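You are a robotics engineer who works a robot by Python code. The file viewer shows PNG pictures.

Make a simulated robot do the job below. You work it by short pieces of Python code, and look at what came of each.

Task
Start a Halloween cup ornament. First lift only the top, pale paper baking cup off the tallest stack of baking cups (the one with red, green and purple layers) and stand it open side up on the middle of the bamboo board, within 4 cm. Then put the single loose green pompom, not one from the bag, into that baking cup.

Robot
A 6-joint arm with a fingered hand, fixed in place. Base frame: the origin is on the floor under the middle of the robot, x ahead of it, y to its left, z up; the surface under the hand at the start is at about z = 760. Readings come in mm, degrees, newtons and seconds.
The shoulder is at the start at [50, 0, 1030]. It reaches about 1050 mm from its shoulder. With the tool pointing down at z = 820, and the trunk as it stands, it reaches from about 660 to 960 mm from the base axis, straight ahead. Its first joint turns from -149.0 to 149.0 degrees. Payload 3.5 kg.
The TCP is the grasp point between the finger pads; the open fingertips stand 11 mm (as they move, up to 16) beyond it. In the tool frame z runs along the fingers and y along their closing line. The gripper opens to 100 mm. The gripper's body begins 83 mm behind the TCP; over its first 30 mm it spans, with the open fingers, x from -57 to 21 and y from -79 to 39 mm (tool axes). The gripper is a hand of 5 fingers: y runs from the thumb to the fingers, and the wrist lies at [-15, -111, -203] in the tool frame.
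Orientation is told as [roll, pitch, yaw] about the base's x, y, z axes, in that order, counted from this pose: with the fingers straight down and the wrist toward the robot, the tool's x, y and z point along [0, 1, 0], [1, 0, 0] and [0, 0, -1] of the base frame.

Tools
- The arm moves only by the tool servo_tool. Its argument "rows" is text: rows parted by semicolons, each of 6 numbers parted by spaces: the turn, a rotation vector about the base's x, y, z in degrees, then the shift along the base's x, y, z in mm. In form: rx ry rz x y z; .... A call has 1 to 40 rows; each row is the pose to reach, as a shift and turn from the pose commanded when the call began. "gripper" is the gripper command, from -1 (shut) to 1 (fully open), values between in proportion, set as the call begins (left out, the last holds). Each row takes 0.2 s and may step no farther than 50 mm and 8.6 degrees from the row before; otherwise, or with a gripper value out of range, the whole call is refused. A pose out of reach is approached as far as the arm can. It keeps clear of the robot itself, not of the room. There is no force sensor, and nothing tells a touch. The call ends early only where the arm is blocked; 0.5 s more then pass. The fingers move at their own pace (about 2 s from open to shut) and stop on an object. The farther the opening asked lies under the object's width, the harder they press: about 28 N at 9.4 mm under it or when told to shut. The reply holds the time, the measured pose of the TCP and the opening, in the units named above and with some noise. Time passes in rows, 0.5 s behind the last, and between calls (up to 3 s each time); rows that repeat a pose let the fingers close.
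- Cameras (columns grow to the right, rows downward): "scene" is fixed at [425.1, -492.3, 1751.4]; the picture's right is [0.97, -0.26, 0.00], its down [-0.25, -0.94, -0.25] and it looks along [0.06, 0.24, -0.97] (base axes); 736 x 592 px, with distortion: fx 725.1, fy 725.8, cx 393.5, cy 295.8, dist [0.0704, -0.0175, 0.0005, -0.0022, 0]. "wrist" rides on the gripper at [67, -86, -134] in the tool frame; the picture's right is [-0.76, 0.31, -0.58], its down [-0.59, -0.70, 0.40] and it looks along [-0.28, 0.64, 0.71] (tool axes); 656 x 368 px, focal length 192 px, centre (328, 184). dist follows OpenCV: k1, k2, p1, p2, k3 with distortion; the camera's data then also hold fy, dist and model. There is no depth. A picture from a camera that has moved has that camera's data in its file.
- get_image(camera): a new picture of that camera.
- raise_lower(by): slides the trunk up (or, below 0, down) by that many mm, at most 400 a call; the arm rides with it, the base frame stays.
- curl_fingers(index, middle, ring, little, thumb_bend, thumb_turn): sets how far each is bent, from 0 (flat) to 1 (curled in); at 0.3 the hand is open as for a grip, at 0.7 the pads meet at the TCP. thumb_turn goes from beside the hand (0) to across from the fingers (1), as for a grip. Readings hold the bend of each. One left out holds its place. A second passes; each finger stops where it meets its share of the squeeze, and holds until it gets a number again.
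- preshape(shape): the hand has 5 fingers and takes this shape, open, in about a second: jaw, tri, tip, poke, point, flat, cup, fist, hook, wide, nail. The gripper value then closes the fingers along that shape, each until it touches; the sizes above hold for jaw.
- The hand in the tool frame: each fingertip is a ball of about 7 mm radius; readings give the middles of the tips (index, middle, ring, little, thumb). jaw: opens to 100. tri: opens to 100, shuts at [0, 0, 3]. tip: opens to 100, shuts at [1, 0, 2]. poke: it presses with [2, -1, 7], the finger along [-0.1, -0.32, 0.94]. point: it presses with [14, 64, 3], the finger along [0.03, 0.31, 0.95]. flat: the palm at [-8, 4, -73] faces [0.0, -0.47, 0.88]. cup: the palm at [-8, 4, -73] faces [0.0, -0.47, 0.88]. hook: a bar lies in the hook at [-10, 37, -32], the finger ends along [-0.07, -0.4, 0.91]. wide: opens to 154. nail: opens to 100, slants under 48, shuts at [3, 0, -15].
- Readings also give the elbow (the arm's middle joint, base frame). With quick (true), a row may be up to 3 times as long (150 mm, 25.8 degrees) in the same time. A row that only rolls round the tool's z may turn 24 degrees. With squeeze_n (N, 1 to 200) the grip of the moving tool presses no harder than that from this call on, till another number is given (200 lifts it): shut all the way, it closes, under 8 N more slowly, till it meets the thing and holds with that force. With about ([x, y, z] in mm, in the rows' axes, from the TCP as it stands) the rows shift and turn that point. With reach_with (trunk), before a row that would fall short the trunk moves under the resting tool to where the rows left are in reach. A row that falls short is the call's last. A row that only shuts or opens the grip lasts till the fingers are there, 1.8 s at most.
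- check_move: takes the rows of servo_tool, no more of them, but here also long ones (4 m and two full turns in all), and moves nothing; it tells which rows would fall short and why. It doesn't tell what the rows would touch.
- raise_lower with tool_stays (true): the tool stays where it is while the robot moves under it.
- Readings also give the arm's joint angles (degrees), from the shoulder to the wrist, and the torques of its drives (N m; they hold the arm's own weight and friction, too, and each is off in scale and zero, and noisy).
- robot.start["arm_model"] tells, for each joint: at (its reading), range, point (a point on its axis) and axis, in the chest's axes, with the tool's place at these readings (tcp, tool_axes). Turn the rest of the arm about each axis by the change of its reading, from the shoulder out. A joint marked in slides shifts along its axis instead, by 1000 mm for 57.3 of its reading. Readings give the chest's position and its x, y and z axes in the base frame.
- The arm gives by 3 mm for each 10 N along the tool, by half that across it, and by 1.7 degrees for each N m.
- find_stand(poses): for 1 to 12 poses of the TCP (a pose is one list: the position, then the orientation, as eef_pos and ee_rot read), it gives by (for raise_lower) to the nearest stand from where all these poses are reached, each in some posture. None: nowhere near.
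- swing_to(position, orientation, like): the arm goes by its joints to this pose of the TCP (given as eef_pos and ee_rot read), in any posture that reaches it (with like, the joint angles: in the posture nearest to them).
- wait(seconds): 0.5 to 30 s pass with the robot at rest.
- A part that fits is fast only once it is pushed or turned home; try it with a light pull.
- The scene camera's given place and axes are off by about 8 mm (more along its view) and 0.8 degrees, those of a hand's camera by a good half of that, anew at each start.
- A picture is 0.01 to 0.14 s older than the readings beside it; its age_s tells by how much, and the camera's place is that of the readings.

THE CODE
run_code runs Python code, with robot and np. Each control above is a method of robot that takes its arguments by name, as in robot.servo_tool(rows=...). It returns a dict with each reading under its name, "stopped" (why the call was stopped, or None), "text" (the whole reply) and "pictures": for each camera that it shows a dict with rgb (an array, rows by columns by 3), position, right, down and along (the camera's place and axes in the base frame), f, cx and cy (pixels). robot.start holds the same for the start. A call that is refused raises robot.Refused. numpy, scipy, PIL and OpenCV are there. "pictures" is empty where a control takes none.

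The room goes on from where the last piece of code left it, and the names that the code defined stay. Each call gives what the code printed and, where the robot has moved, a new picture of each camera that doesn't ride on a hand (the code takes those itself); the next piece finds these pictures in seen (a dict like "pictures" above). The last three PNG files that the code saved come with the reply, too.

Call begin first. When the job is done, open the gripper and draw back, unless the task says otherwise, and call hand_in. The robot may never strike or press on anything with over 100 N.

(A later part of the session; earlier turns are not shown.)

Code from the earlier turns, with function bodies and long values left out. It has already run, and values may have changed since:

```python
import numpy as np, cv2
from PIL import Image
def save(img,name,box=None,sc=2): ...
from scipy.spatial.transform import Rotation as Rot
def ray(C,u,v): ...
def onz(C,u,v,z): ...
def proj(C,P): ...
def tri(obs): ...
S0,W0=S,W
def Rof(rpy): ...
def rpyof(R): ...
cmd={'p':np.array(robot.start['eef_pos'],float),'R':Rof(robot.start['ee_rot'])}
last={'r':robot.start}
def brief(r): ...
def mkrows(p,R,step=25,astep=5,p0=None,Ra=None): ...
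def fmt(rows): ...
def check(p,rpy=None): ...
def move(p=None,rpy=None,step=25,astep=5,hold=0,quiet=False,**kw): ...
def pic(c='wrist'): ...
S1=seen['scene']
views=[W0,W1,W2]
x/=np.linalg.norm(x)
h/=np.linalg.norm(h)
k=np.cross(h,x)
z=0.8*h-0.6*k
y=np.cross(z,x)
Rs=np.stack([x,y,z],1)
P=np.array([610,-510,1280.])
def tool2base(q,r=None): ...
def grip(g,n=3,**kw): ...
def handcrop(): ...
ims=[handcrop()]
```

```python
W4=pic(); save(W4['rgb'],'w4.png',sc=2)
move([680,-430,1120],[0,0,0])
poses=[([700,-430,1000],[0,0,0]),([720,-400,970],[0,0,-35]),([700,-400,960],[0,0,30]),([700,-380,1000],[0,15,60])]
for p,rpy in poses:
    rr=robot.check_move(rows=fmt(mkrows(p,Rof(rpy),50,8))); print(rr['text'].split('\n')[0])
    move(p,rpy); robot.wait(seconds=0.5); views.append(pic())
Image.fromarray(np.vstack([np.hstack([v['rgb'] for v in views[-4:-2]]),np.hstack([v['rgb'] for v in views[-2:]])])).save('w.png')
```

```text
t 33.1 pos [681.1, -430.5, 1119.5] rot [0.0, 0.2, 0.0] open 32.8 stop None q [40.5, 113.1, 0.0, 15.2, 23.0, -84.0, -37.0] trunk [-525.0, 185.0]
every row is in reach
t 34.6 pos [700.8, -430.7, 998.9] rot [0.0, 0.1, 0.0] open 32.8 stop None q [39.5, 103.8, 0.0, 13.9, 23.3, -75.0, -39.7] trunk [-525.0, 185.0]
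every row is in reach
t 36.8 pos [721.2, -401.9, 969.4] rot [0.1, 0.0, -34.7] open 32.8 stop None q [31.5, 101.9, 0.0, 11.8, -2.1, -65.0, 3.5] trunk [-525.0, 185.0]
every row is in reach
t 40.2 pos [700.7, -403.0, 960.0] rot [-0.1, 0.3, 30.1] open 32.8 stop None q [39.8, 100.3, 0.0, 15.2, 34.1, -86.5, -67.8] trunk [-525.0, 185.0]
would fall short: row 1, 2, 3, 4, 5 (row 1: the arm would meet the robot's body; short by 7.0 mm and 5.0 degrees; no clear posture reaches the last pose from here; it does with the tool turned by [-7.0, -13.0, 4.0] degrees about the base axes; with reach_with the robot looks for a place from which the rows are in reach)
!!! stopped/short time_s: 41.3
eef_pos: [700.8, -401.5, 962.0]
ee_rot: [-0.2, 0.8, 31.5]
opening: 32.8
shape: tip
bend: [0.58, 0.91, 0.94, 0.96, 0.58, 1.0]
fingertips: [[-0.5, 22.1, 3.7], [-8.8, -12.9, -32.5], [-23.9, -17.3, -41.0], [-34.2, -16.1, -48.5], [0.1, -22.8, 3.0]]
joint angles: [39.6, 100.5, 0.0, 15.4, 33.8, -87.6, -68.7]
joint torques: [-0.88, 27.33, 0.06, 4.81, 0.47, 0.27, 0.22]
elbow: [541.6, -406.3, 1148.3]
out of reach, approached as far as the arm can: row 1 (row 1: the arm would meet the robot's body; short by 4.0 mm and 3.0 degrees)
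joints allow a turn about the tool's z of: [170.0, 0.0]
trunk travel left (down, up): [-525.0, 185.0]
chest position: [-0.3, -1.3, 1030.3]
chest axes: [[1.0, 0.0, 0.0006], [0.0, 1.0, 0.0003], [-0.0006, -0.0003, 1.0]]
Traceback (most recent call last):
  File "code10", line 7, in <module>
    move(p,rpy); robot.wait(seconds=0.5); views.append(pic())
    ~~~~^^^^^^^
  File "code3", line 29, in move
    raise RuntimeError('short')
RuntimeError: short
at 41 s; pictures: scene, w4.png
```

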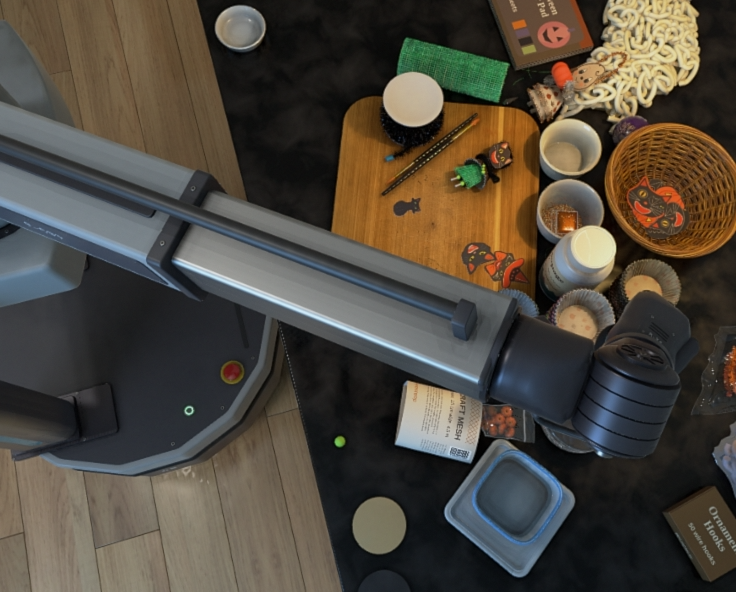

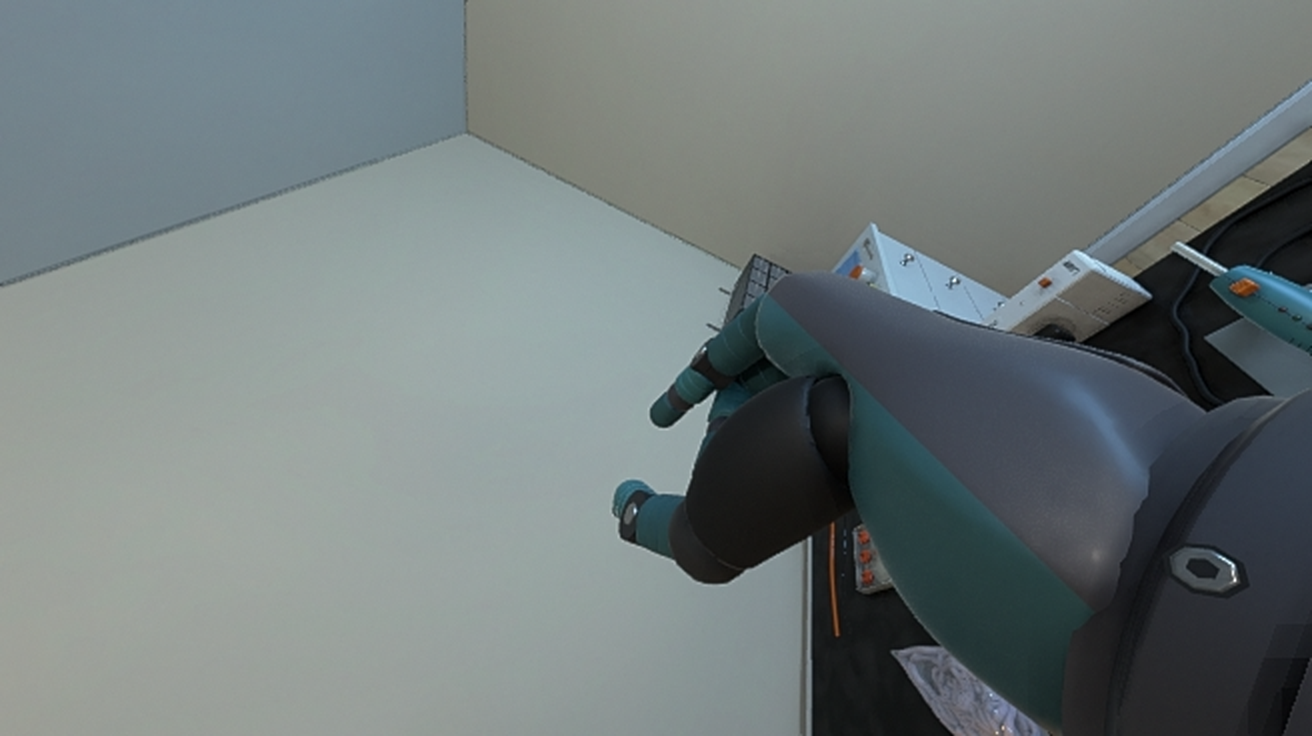

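```python
_move=move
def move(p=None,rpy=None,**kw):
    p_=cmd['p'] if p is None else np.array(p,float)
    R=cmd['R'] if rpy is None else (Rof(rpy) if np.ndim(rpy)==1 else rpy)
    t=robot.check_move(rows=fmt(mkrows(p_,R,50,8)))['text']
    if not t.startswith('every row'): raise RuntimeError(t)
    return _move(p,rpy,**kw)
poses=[([720,-400,980],[0,0,-30]),([720,-380,960],[0,0,-75]),([760,-400,970],[0,-35,-10])]
for i,(p,rpy) in enumerate(poses):
    move(p,rpy); robot.wait(seconds=0.5)
    if i: views.append(pic())
def mont(ims,n=2):
    ims=list(ims)
    while len(ims)%n: ims.append(np.zeros_like(ims[0]))
    return np.vstack([np.hstack(ims[i:i+n]) for i in range(0,len(ims),n)])
Image.fromarray(mont([v['rgb'] for v in views[4:]])).save('w.png')
def zoom(C,P,half=60,sc=5,gam=1):
    u,v=proj(C,P)[0]; M=np.array([[sc,0,-(u-half)*sc],[0,sc,-(v-half)*sc]])
    im=cv2.warpAffine(C['rgb'],M,(2*half*sc,2*half*sc),flags=cv2.INTER_CUBIC)
    return np.clip((im/255.)**gam*255,0,255).astype(np.uint8)
Image.fromarray(mont([zoom(v,[708,-363,850],50,5,0.8) for v in views[3:]],3)).save('w2.png')
```

```text
t 44.4 pos [721.4, -398.8, 981.0] rot [-0.1, 0.1, -30.0] open 32.8 stop None q [32.1, 102.9, 0.0, 11.9, 1.4, -66.1, -2.2] trunk [-525.0, 185.0]
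t 47.1 pos [720.9, -377.8, 959.5] rot [0.2, 0.2, -74.8] open 32.8 stop None q [23.8, 101.0, 0.0, 12.5, -28.3, -77.3, 51.5] trunk [-525.0, 185.0]
t 51.8 pos [760.5, -399.3, 969.1] rot [0.0, -34.9, -9.9] open 32.8 stop None q [36.9, 93.8, 0.0, 8.7, 49.9, -34.6, -53.2] trunk [-525.0, 185.0]
at 52 s; pictures: scene, w.png, w2.png
```

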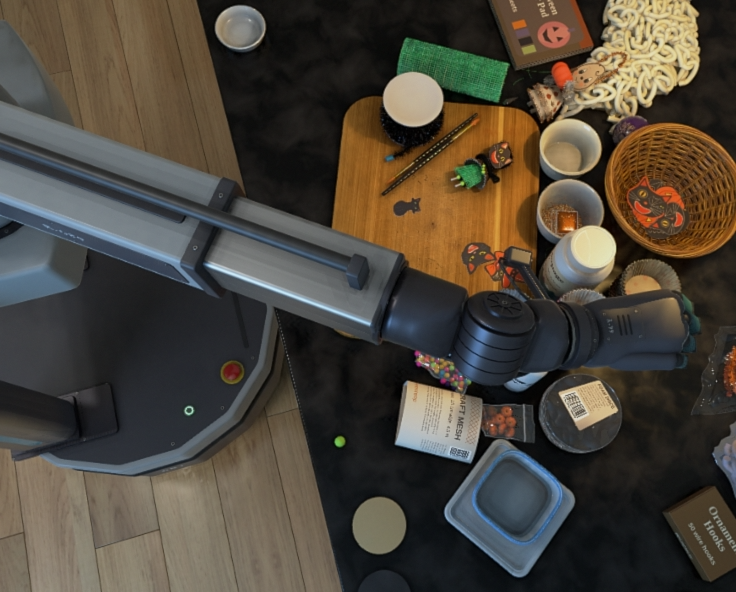

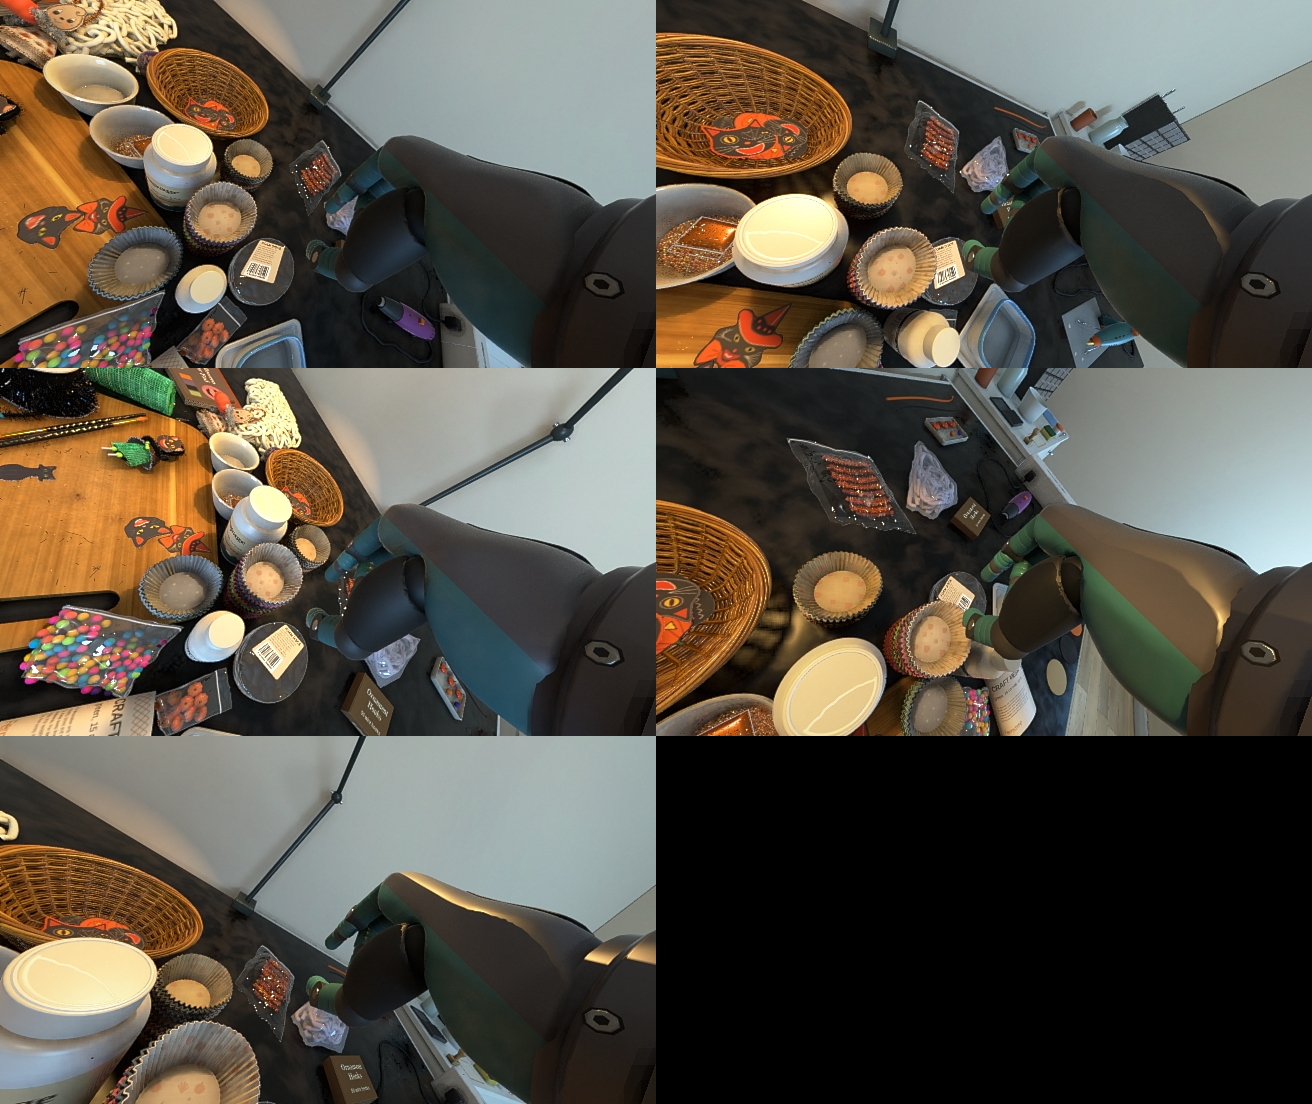

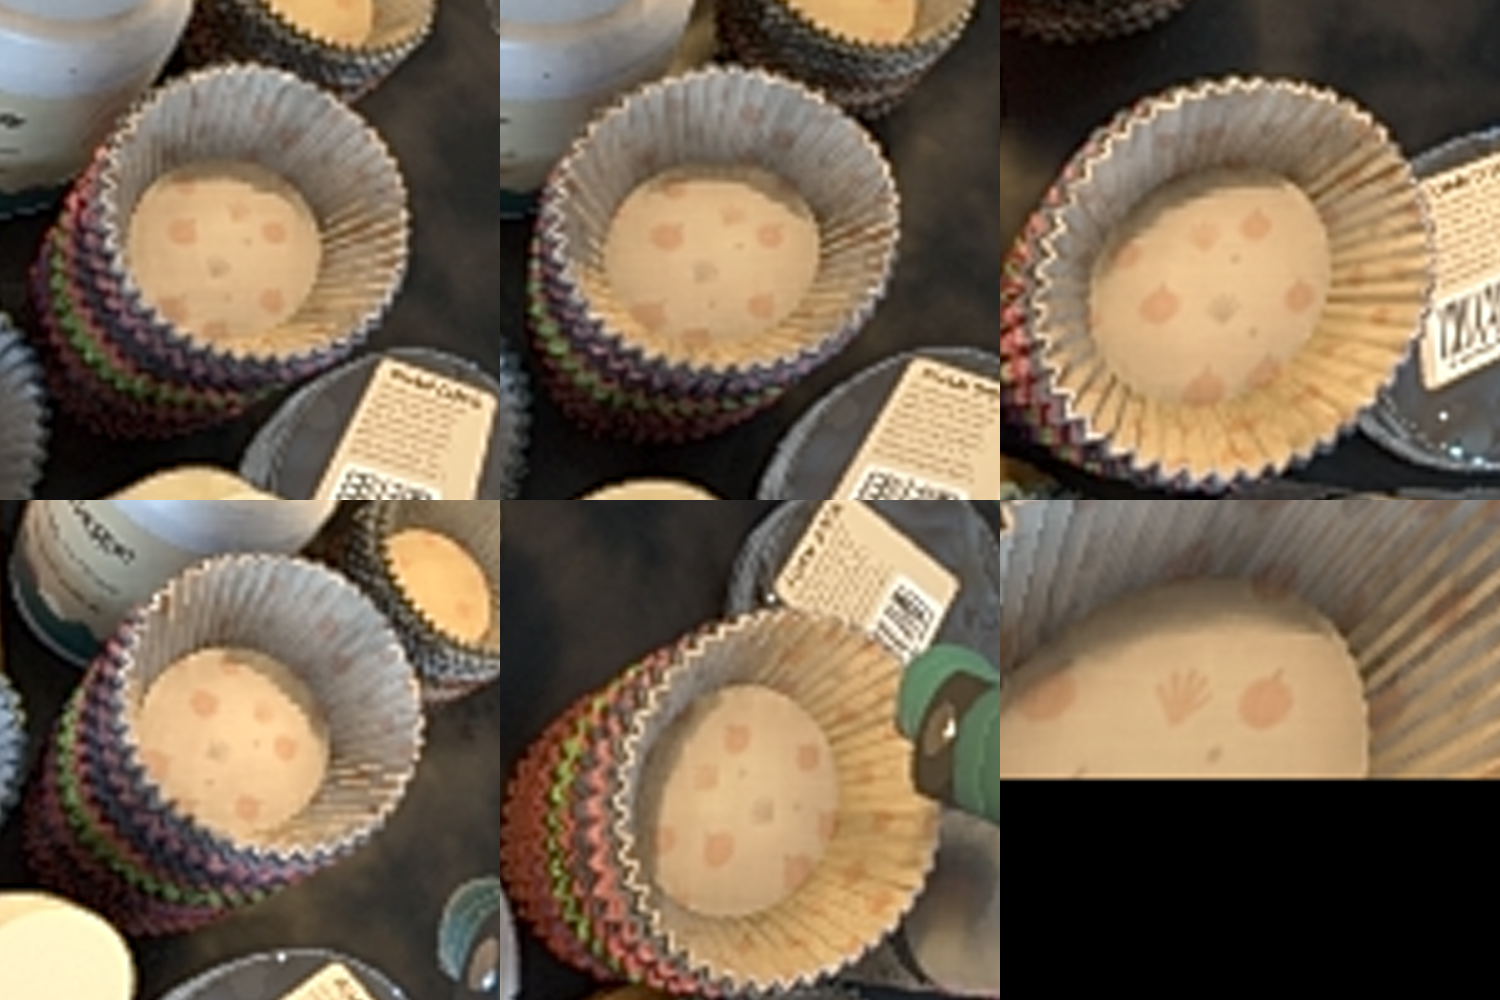

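```python
from scipy.optimize import least_squares
def ortho(C,z,x0=350,x1=1050,y0=-650,y1=150,res=1.0):
    xs=np.arange(x0,x1,res); ys=np.arange(y1,y0,-res)
    X,Y=np.meshgrid(xs,ys); P=np.stack([X.ravel(),Y.ravel(),np.full(X.size,z)],1)
    uv=proj(C,P); front=((P-C['position'])@C['along'])>10
    uv[~front]=-100
    mx=uv[:,0].reshape(X.shape).astype(np.float32); my=uv[:,1].reshape(X.shape).astype(np.float32)
    return cv2.remap(C['rgb'],mx,my,cv2.INTER_CUBIC),mx,my
handmask=np.ones((368,656),np.uint8)*255
cv2.fillPoly(handmask,[np.array([[280,290],[325,175],[390,128],[480,148],[610,190],[656,190],[656,368],[520,368],[425,270],[320,330],[280,325]])],0)
sift=cv2.SIFT_create(contrastThreshold=0.02)
def feats(C,z=780):
    im,mx,my=ortho(C,z)
    if 'dist' in C: m=np.ones(C['rgb'].shape[:2],np.uint8)*255
    else: m=handmask
    mk=cv2.erode(cv2.remap(m,mx,my,cv2.INTER_NEAREST),np.ones((7,7)))
    kp,de=sift.detectAndCompute(cv2.cvtColor(im,cv2.COLOR_RGB2GRAY),mk)
    pts=np.array([k.pt for k in kp],np.float32)
    uv=np.stack([cv2.remap(mx,pts[:,:1],pts[:,1:],cv2.INTER_LINEAR)[:,0],cv2.remap(my,pts[:,:1],pts[:,1:],cv2.INTER_LINEAR)[:,0]],1)
    return uv,de
def matchall(cams):
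    F=[feats(c) for c in cams]; M=[]
    bf=cv2.BFMatcher()
    for i in range(len(cams)):
        for j in range(i+1,len(cams)):
            if np.linalg.norm(cams[i]['position']-cams[j]['position'])<25: continue
            for m,n in bf.knnMatch(F[i][1],F[j][1],k=2):
                if m.distance<0.7*n.distance:
                    a=F[i][0][m.queryIdx]; b=F[j][0][m.trainIdx]
                    P,e=tri([(cams[i],*a),(cams[j],*b)])
                    if max(e)<9 and 700<P[2]<920: M.append((i,j,a,b))
    return M
cams=[S0]+views
M=matchall(cams)
from collections import Counter
print(len(M),Counter((m[0],m[1]) for m in M))
```

```text
4178 Counter({(4, 5): 424, (1, 2): 346, (2, 3): 289, (3, 4): 265, (3, 7): 238, (3, 5): 206, (0, 2): 195, (4, 7): 190, (5, 7): 188, (0, 3): 165, (0, 5): 155, (1, 3): 143, (2, 7): 136, (0, 4): 129, (0, 1): 125, (0, 7): 114, (2, 4): 112, (2, 5): 86, (1, 7): 85, (0, 6): 79, (5, 6): 59, (6, 8): 51, (1, 4): 45, (1, 5): 38, (4, 6): 35, (4, 9): 30, (6, 9): 29, (5, 9): 28, (3, 6): 24, (2, 6): 23, (3, 9): 23, (0, 9): 21, (7, 9): 17, (1, 6): 15, (6, 7): 15, (2, 9): 10, (3, 8): 10, (5, 8): 10, (0, 8): 8, (2, 8): 4, (4, 8): 4, (1, 9): 3, (7, 8): 3, (8, 9): 2, (1, 8): 1})
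at 52 s; pictures: none, as the robot has not moved
```

```python
def Rc(C):
    A=np.stack([C['right'],C['down'],C['along']],1); U,_,Vt=np.linalg.svd(A); return U@Vt
def corr(C,d,e=None):
    R=Rc(C); p=C['position']+R@d[3:6]; R=R@Rot.from_rotvec(np.radians(d[:3])).as_matrix()
    if e is not None:
        p=p+e[3:6]; R=Rot.from_rotvec(np.radians(e[:3])).as_matrix()@R
    D=dict(C); D.update(position=p,right=R[:,0],down=R[:,1],along=R[:,2]); return D
def camray(C,u,v):
    return Rc(C).T@ray(dict(C,right=Rc(C)[:,0],down=Rc(C)[:,1],along=Rc(C)[:,2]),u,v)
def BA(cams,M,extra=None):
    I=np.array([m[0] for m in M]);J=np.array([m[1] for m in M])
    A=np.array([camray(cams[m[0]],*m[2]) for m in M]);B=np.array([camray(cams[m[1]],*m[3]) for m in M])
    n=len(cams); sig=np.array([1/725*0.8]+[1/192*0.5]*(n-1))
    def build(x): return [corr(cams[0],x[6:12])]+[corr(c,x[:6],x[12+6*k:18+6*k]) for k,c in enumerate(cams[1:])]
    def res(x):
        cs=build(x); Rs=np.array([Rc(c) for c in cs]); Ps=np.array([c['position'] for c in cs])
        a=np.einsum('nij,nj->ni',Rs[I],A); b=np.einsum('nij,nj->ni',Rs[J],B); t=Ps[J]-Ps[I]
        e=np.sum(np.cross(a,b)*t,1)
        s=np.sqrt((np.linalg.norm(np.cross(t,b),axis=1)*sig[I])**2+(np.linalg.norm(np.cross(t,a),axis=1)*sig[J])**2)
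        r=e/s; r=np.sign(r)*np.sqrt(np.log1p(r*r))*0.7
        pr=np.r_[x[:3]/0.5,x[3:6]/4,x[6:9]/0.8,x[9:12]/9,(x[12:].reshape(-1,6)/np.array([.08,.08,.08,.5,.5,.5])).ravel()]
        ex=extra(x) if extra else []
        return np.r_[r,pr,ex]
    o=least_squares(res,np.zeros(12+6*(n-1)))
    cov=np.linalg.inv(o.jac.T@o.jac)
    print('handeye',np.round(o.x[:6],2).tolist(),'sd',np.round(np.sqrt(np.diag(cov))[:6],2).tolist())
    print('scene',np.round(o.x[6:12],2).tolist(),'sd',np.round(np.sqrt(np.diag(cov))[6:12],2).tolist())
    print('med res',np.median(abs(o.fun[:len(M)])))
    print(np.round(o.x[12:].reshape(-1,6),2).tolist())
    return o.x,build(o.x)
xba,cs=BA(cams,M)
HE=xba[:6]; SC=xba[6:12]
def fix(C): return corr(C,SC if 'dist' in C else HE)
PP=np.array([tri([(cs[i],*a),(cs[j],*b)])[0] for i,j,a,b in M if np.linalg.norm(cs[i]['position']-cs[j]['position'])>100])
for nm,c,r in [('cat',(551,-118),20),('cats',(635,-230),30),('cupfloor',(708,-363),20),('foam',(705,-460),25)]:
    k=np.linalg.norm(PP[:,:2]-c,axis=1)<r; print(nm,k.sum(),np.percentile(PP[k,2],[10,25,50,75,90]) if k.any() else '')
# fingertips in the wrist camera
im=cv2.resize(W4['rgb'][160:300,280:400],None,fx=8,fy=8,interpolation=cv2.INTER_CUBIC)
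for Cc,col in ((W4,(255,0,0)),(fix(W4),(255,255,0))):
    for q in tool2base([W4['rd']['fingertips'][k] for k in (0,4)],W4['rd']):
        u,v=proj(Cc,q)[0]; cv2.circle(im,(int((u-280+.5)*8),int((v-160+.5)*8)),int(8*7*192/((q-Cc['position'])@Cc['along'])),col,1)
Image.fromarray(im).save('w.png')
```

```text
handeye [0.35, -0.13, -0.17, 0.46, -1.41, 5.45] sd [0.1, 0.12, 0.14, 1.13, 0.94, 1.05]
scene [1.02, 0.97, 0.42, -7.34, 2.43, 15.11] sd [0.17, 0.22, 0.13, 3.68, 2.95, 2.58]
med res 0.11559119121733624
[[0.01, 0.09, 0.02, -0.3, 0.09, -0.3], [0.01, -0.04, 0.0, 0.22, 0.01, 0.05], [-0.06, -0.05, -0.1, -0.04, -0.85, 0.4], [0.04, 0.04, -0.02, -0.19, 0.32, 0.07], [0.03, -0.06, 0.1, 0.38, 0.28, 0.12], [0.02, -0.0, 0.06, -0.14, 0.33, 0.02], [0.04, -0.0, -0.07, -0.11, 0.45, 0.01], [0.01, 0.01, -0.0, 0.05, -0.07, -0.13], [-0.08, 0.02, -0.03, 0.14, -0.57, -0.19]]
cat 32 [770.2 771.7 772.3 773.1 773.6]
cats 394 [769.3 770.6 771.4 772.5 773.6]
cupfloor 29 [854.9 856.8 858.2 858.8 862.8]
foam 11 [795.6 795.9 796.2 797.1 797.2]
at 52 s; pictures: w.png
```

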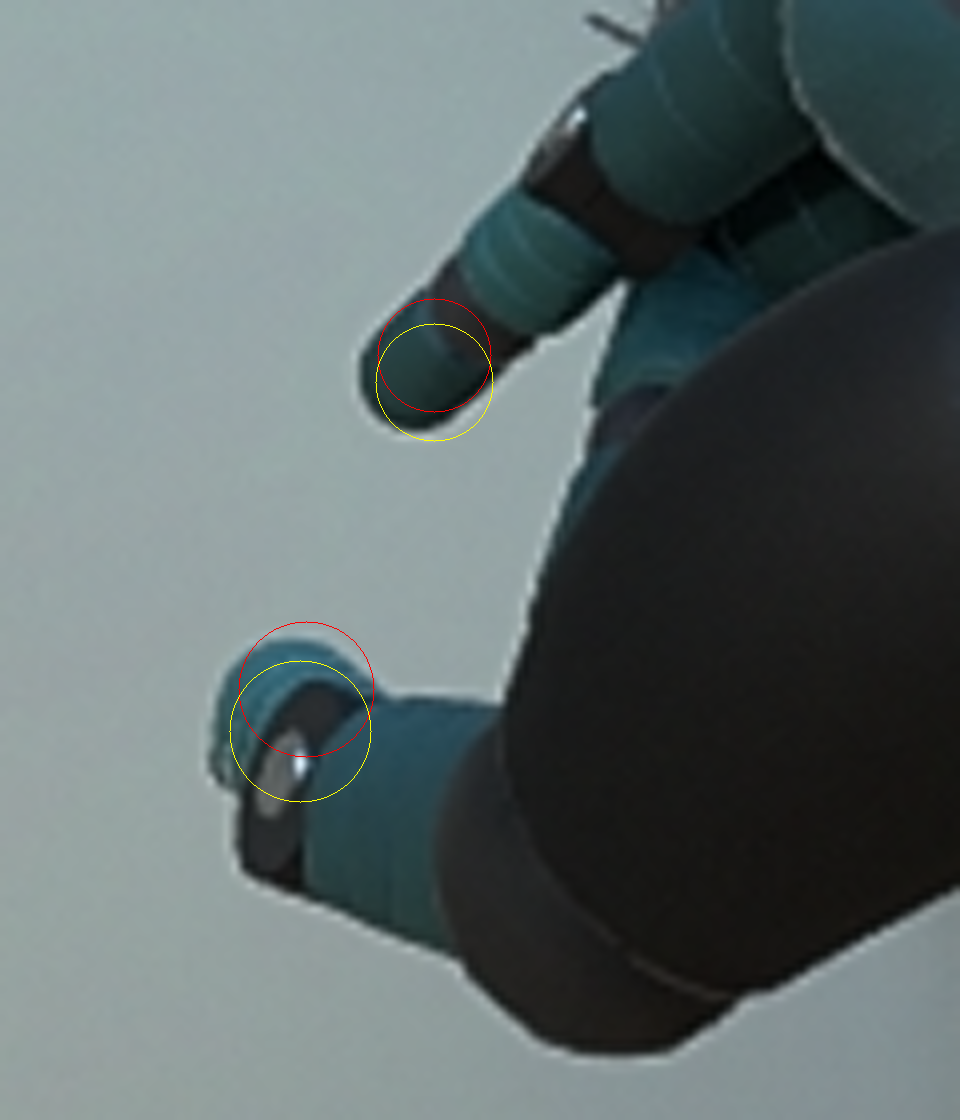

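```python
rdH={'eef_pos':[611.3,-511.9,1279.5],'ee_rot':[108.1,-0.5,-94.9]}
sp=tool2base([[0.6,-58.1,2.6],[0.1,-41.3,3.2],[0.8,-25.6,3.2],[6.3,24.9,3.7]],rdH); suv=np.array([[677.1,352.3],[686.3,379.5],[693.5,403.5],[720.7,484.3]])
wp=tool2base([W4['rd']['fingertips'][k] for k in (0,4)],W4['rd']); wuv=np.array([[331.0,206.8],[314.5,248]])
print(proj(fix(S0),sp)-suv, proj(fix(W4),wp)-wuv)
def extra(x): return np.r_[(proj(corr(S0,x[6:12]),sp)-suv).ravel()/3,(proj(corr(W4,x[:6]),wp)-wuv).ravel()/0.8]
xba,cs=BA(cams,M,extra); HE=xba[:6]; SC=xba[6:12]
print(proj(fix(S0),sp)-suv, proj(fix(W4),wp)-wuv)
PP=np.array([tri([(cs[i],*a),(cs[j],*b)])[0] for i,j,a,b in M if np.linalg.norm(cs[i]['position']-cs[j]['position'])>100])
for nm,c,r in [('cat',(551,-118),20),('cats',(635,-230),30),('cupfloor',(708,-363),20),('foam',(705,-460),25)]:
    k=np.linalg.norm(PP[:,:2]-c,axis=1)<r; print(nm,k.sum(),np.percentile(PP[k,2],[10,25,50,75,90]) if k.any() else '')
# picks from the zoom montage (centres by raw projection)
def unz(k,x,y):
    u,v=proj(views[3+k],[708,-363,850])[0]; x-=500*(k%3); y-=500*(k//3); return (u-50+x/5,v-50+y/5)
rimp={0:[(235,65),(320,88),(385,150),(408,225),(390,295),(320,345),(250,355),(170,325),(115,255),(108,190),(150,110)],
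1:[(730,70),(820,95),(880,160),(897,220),(865,300),(790,355),(710,367),(630,345),(572,275),(562,210),(620,110)],
2:[(1250,80),(1350,110),(1410,180),(1432,260),(1400,370),(1310,452),(1220,475),(1120,445),(1060,360),(1048,270),(1100,160)],
3:[(260,557),(340,580),(400,640),(422,720),(395,800),(330,845),(260,852),(180,810),(128,730),(125,660),(180,580)],
4:[(790,612),(700,650),(640,740),(625,830),(650,920),(740,980),(820,975),(900,910),(935,830)]}
flo={0:[(128,245),(150,190),(230,165),(300,195),(320,250),(295,305),(235,335)],1:[(605,255),(640,190),(720,167),(795,195),(818,245),(790,305),(715,342)],2:[(1090,295),(1140,210),(1250,170),(1318,205),(1330,280),(1280,370),(1190,402),(1110,370)],3:[(220,648),(300,690),(328,760),(300,825),(145,700)],4:[(755,685),(815,715),(838,790),(800,885),(730,915),(665,880),(655,810)]}
def fitc(pp,x0):
    def res(x):
        n=np.array([x[4],x[5],1]);out=[]
        for k,L in pp.items():
            C=cs[4+k]
            for p in L:
                d=ray(C,*unz(k,*p)); t=((x[:3]-C['position'])@n)/(d@n); out.append(np.linalg.norm(C['position']+t*d-x[:3])-x[3])
        return out
    o=least_squares(res,x0,loss='soft_l1'); print(o.x[:4],'tilt deg',np.degrees(o.x[4:]),'rms',np.std(o.fun)); return o.x
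rim=fitc(rimp,[708,-363,880,36,0,0]); flr=fitc(flo,[708,-363,855,25,0,0])
```

```text
[[-6.1  0.9]
 [-6.4 -0.5]
 [-5.9  0.1]
 [-5.3  2.8]] [[2.8 0.5]
 [2.5 3. ]]
handeye [0.43, -0.12, -0.06, 2.1, -0.66, 4.07] sd [0.1, 0.11, 0.13, 0.55, 0.56, 0.98]
scene [1.07, 1.31, 0.39, -13.3, 3.65, 15.71] sd [0.11, 0.11, 0.12, 1.85, 1.65, 2.03]
med res 0.11648434320205645
[[0.0, 0.1, 0.01, -0.36, 0.07, -0.31], [0.01, -0.02, 0.0, 0.15, 0.04, -0.04], [-0.05, -0.03, -0.09, -0.07, -0.74, 0.27], [0.05, 0.06, -0.01, -0.25, 0.47, 0.03], [0.04, -0.05, 0.1, 0.26, 0.4, 0.06], [0.01, -0.02, 0.07, -0.02, 0.31, 0.05], [0.06, 0.03, -0.05, -0.52, 0.69, -0.03], [-0.03, -0.01, 0.01, 0.22, -0.53, -0.11], [-0.08, -0.04, -0.04, 0.48, -0.59, 0.09]]
[[-1.3 -0.2]
 [-1.6 -1.7]
 [-1.  -1.1]
 [-0.1  1.4]] [[ 1.1 -0.2]
 [ 0.6  1.7]]
cat 34 [772.9 774.  774.6 774.9 775.1]
cats 393 [771.6 772.8 773.7 774.6 775.8]
cupfloor 30 [858.2 859.5 860.2 860.8 866. ]
foam 12 [797.4 798.1 798.5 799.1 799.7]
[ 705.6 -357.3  891.6   35.1] tilt deg [-0.9 -0.8] rms 0.6238071921947222
[ 705.1 -357.   861.5   23.5] tilt deg [0.9 4.8] rms 1.0852371718273
at 52 s; pictures: none, as the robot has not moved
```

```python
print('cap',tri([(cs[0],593.5,247),(cs[1],323.5,207.5),(cs[2],274,172.5),(cs[3],237,128),(cs[4],222,140)]))
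print('cap2',tri([(cs[0],539.7,354.7),(cs[2],298.5,246.5),(cs[3],261.5,215.5),(cs[4],257,278)]))
def circ(c,r,n=60): a=np.linspace(0,2*np.pi,n); return np.array(c)+np.stack([r*np.cos(a),r*np.sin(a),0*a],1)
def draw(C,curves,box=None,sc=3,gam=0.8):
    box=box or (0,0,C['rgb'].shape[1],C['rgb'].shape[0])
    im=cv2.resize(C['rgb'][box[1]:box[3],box[0]:box[2]],None,fx=sc,fy=sc,interpolation=cv2.INTER_CUBIC)
    im=np.clip((im/255.)**gam*255,0,255).astype(np.uint8)
    for cu in curves:
        for u,v in proj(C,cu): cv2.circle(im,(int(round((u-box[0]+.5)*sc-.5)),int(round((v-box[1]+.5)*sc-.5))),1,(0,255,255),-1)
    return im
Image.fromarray(draw(cs[9],[circ(rim[:3],rim[3]),circ(flr[:3],flr[3])],(60,200,330,368),5)).save('w.png')
Sb=fix(seen['scene']); 
o1,_,_=ortho(fix(S0),773,330,830,-500,100,0.5); o2,_,_=ortho(fix(S1),773,330,830,-500,100,0.5);o3,_,_=ortho(Sb,773,330,830,-500,100,0.5)
o=o3.copy(); o[640:]=o1[640:]
Image.fromarray(o).save('o.png')
```

```text
cap (array([ 741.6, -277.1,  899.5]), [1.4, 0.8, 1.0, 0.7, 1.3])
cap2 (array([ 633.1, -387.4,  911.7]), [0.6, 0.8, 0.9, 0.3])
at 52 s; pictures: w.png, o.png
```

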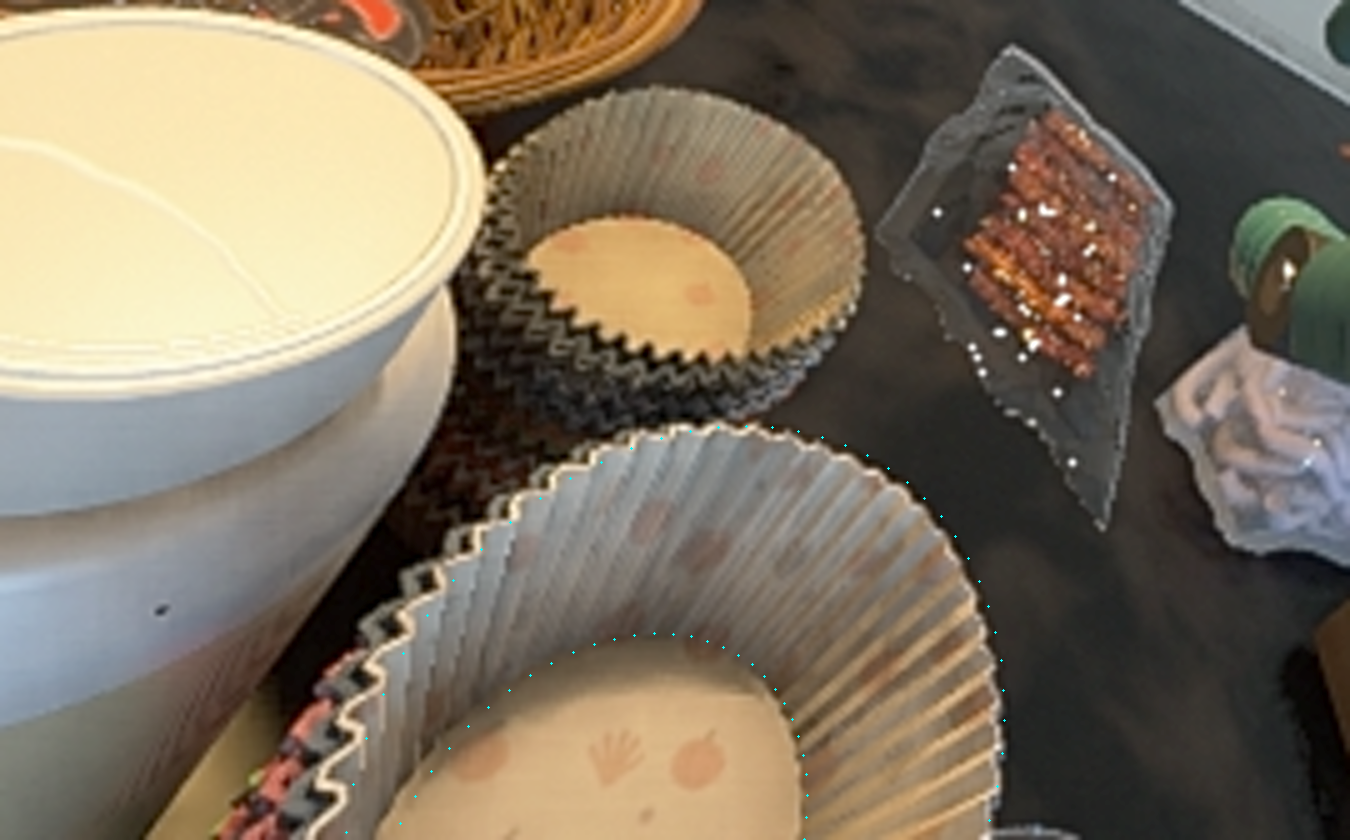

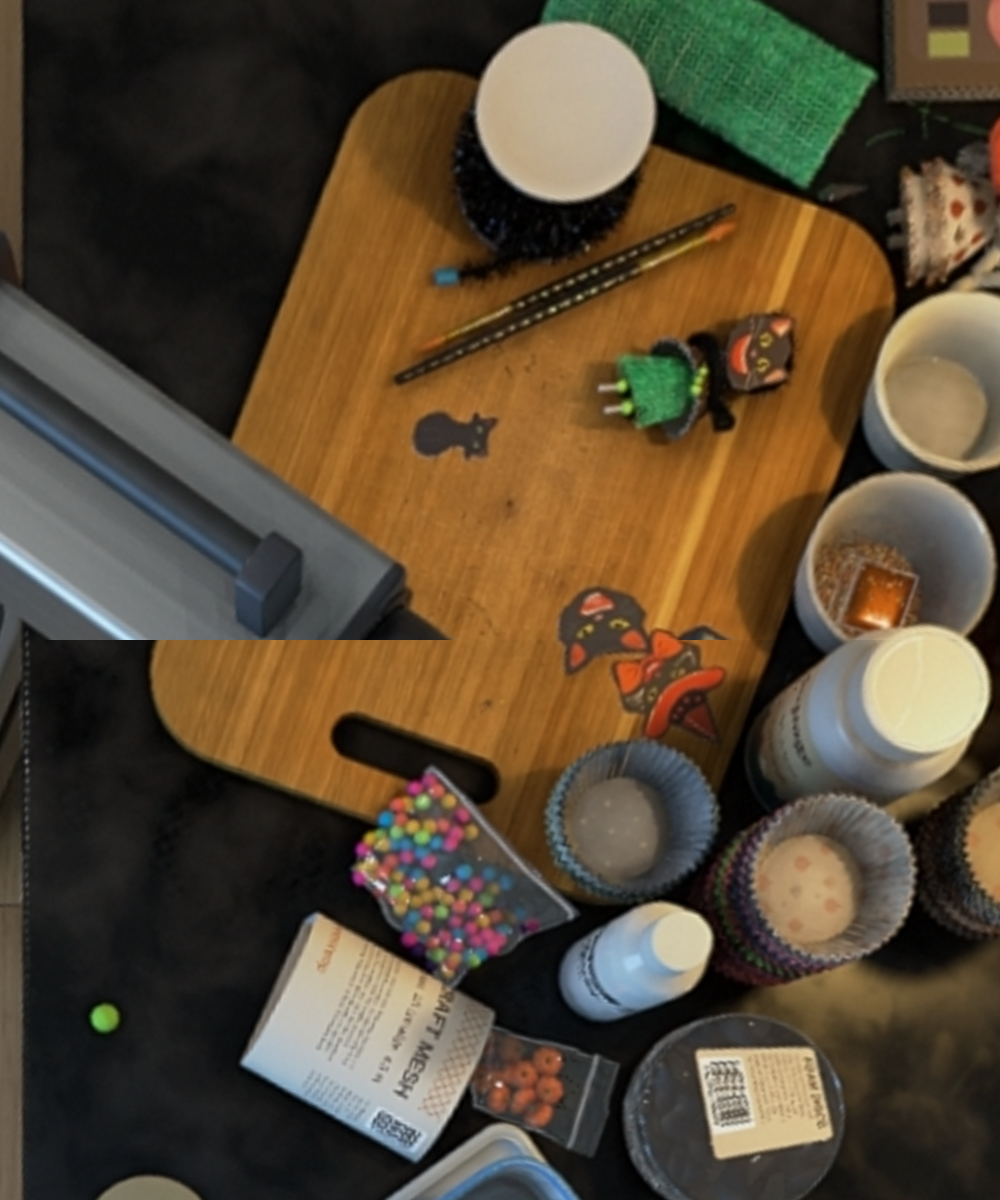

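```python
az=np.radians(-67); z=np.array([np.cos(az),np.sin(az),0]); x=np.array([0,0,-1.]); Rl=np.stack([x,np.cross(z,x),z],1); print(rpyof(Rl))
move([745,-410,1100])
move([735,-415,1100],Rl)
print(tool2base([[67,-86,-134],[-15,-111,-203]]))
check([735,-415,990])
move([735,-415,1030]); V=pic(); save(V['rgb'],'w.png')
```

```text
[-90.   0.  23.]
t 53.9 pos [743.2, -408.9, 1098.2] rot [0.2, -34.8, -9.7] open 32.8 stop None q [38.5, 105.4, 0.0, 9.6, 41.1, -44.0, -41.7] trunk [-525.0, 185.0]
t 58.6 pos [735.4, -413.2, 1099.9] rot [-89.9, 0.3, 22.7] open 32.8 stop None q [28.1, 98.5, 0.0, 5.7, -14.3, -9.1, -76.1] trunk [-525.0, 185.0]
[[ 604.  -322.8 1033.6]
 [ 554.7 -268.8 1115.8]]
every row is in reach
fingertips at the last pose, as now bent (base frame): [[757.0, -409.0, 989.0], [712.0, -389.0, 999.0], [704.0, -382.0, 1014.0], [702.0, -375.0, 1024.0], [715.0, -425.0, 989.0]]
t 59.6 pos [735.3, -414.7, 1029.0] rot [-89.9, 0.3, 23.2] open 32.8 stop None q [28.3, 91.5, 0.0, 5.3, -39.6, -2.4, -50.7] trunk [-525.0, 185.0]
at 60 s; pictures: scene, w.png
```

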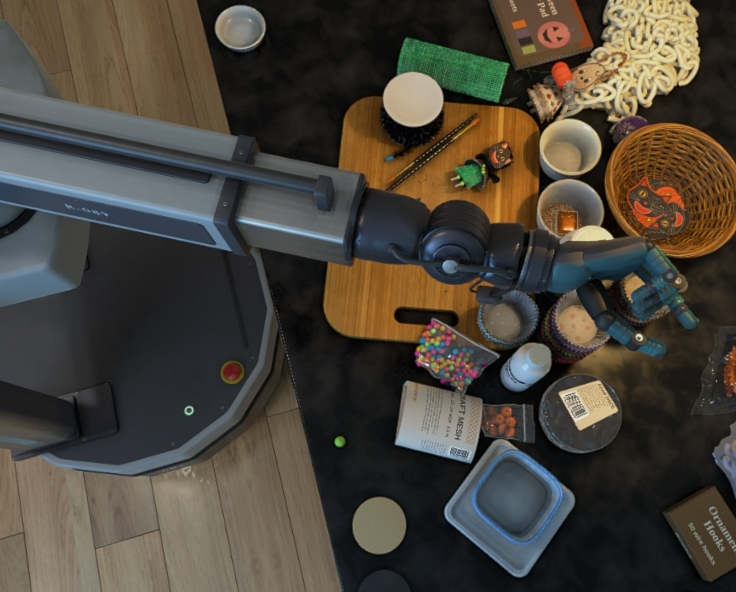

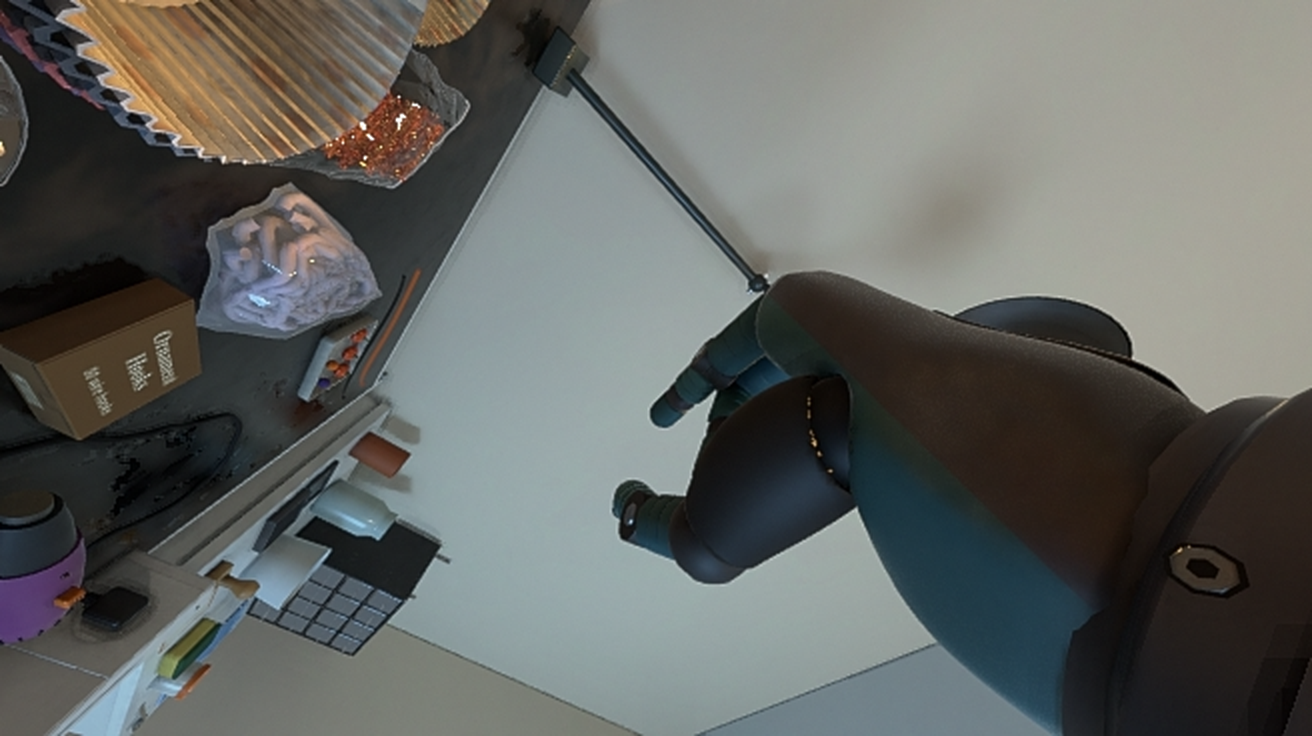

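```python
Rl2=Rot.from_euler('z',12,degrees=True).as_matrix()@Rl
move([748,-383,1030],Rl2)
move([748,-383,987],step=12); robot.wait(seconds=0.5)
V=pic(); save(V['rgb'],'w.png')
Vf=fix(V); print(Vf['position'])
def vcam(C,P,f=900,W=1000,H=700,gam=0.7,curves=(),up=(0,0,1.)):
    a=np.array(P,float)-C['position']; a/=np.linalg.norm(a); r=np.cross(a,up); r/=np.linalg.norm(r); d=np.cross(a,r)
    U,Vv=np.meshgrid(np.arange(W)-W/2,np.arange(H)-H/2)
    Q=C['position']+100*(a+U.reshape(-1,1)/f*r+Vv.reshape(-1,1)/f*d)
    uv=proj(C,Q).astype(np.float32)
    im=cv2.remap(C['rgb'],uv[:,0].reshape(H,W),uv[:,1].reshape(H,W),cv2.INTER_CUBIC)
    im=np.clip((im/255.)**gam*255,0,255).astype(np.uint8)
    D=dict(rgb=im,position=C['position'],right=r,down=d,along=a,f=f,cx=W/2,cy=H/2)
    im=im.copy()
    for cu in curves:
        for u,v in proj(D,cu): cv2.circle(im,(int(round(u)),int(round(v))),1,(0,255,255),-1)
    D['im']=im
    return D
D=vcam(Vf,[705,-357,880],f=1100,curves=[circ(rim[:3],rim[3])]); Image.fromarray(D['im']).save('w2.png')
```

```text
Traceback (most recent call last):
  File "code17", line 3, in <module>
    move([748,-383,1030],Rl2)
    ~~~~^^^^^^^^^^^^^^^^^^^^^
  File "code11", line 7, in move
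    if not t.startswith('every row'): raise RuntimeError(t)
                                      ^^^^^^^^^^^^^^^^^^^^^
RuntimeError: would fall short: row 1, 2 (row 1: the arm can't take that pose from this posture; short by 15.0 mm and 5.0 degrees; another posture of the arm reaches the last pose; with reach_with the robot looks for a place from which the rows are in reach)
fingertips at the last pose, as now bent (base frame): [[769.0, -372.0, 1029.0], [720.0, -362.0, 1038.0], [711.0, -358.0, 1054.0], [707.0, -350.0, 1064.0], [731.0, -397.0, 1029.0]]
at 60 s; pictures: scene
```

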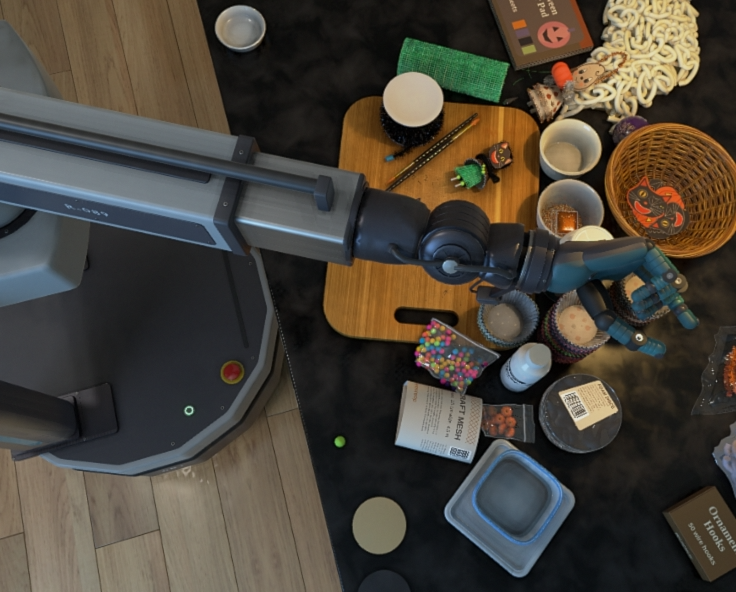

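```python
def trunk(by,stay=False):
    r=robot.raise_lower(by=by,tool_stays=True) if stay else robot.raise_lower(by=by)
    last['r']=r; brief(r)
    if not stay: cmd['p']=cmd['p']+[0,0,by]
    return r
trunk(-42); last['r']=robot.wait(seconds=0.5)
V=pic(); save(V['rgb'],'w.png')
Vf=fix(V); print(Vf['position'])
def vcam(C,P,f=900,W=1000,H=700,gam=0.7,curves=(),up=(0,0,1.)):
    a=np.array(P,float)-C['position']; a/=np.linalg.norm(a); r=np.cross(a,up); r/=np.linalg.norm(r); d=np.cross(a,r)
    U,Vv=np.meshgrid(np.arange(W)-W/2,np.arange(H)-H/2)
    Q=C['position']+100*(a+U.reshape(-1,1)/f*r+Vv.reshape(-1,1)/f*d)
    uv=proj(C,Q).astype(np.float32)
    im=cv2.remap(C['rgb'],uv[:,0].reshape(H,W),uv[:,1].reshape(H,W),cv2.INTER_CUBIC)
    im=np.clip((im/255.)**gam*255,0,255).astype(np.uint8)
    D=dict(rgb=im,position=C['position'],right=r,down=d,along=a,f=f,cx=W/2,cy=H/2)
    im=im.copy()
    for cu in curves:
        for u,v in proj(D,cu): cv2.circle(im,(int(round(u)),int(round(v))),1,(0,255,255),-1)
    D['im']=im
    return D
D=vcam(Vf,[705,-357,880],f=1100,curves=[circ(rim[:3],rim[3])]); Image.fromarray(D['im']).save('w2.png')
```

```text
t 60.7 pos [735.0, -413.6, 988.0] rot [-89.9, 0.3, 23.1] open 32.8 stop None q [28.2, 91.4, 0.0, 5.3, -43.5, -2.4, -46.7] trunk [-483.0, 227.0]
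[ 607.8 -324.1  924.1]
at 61 s; pictures: scene, w.png, w2.png
```

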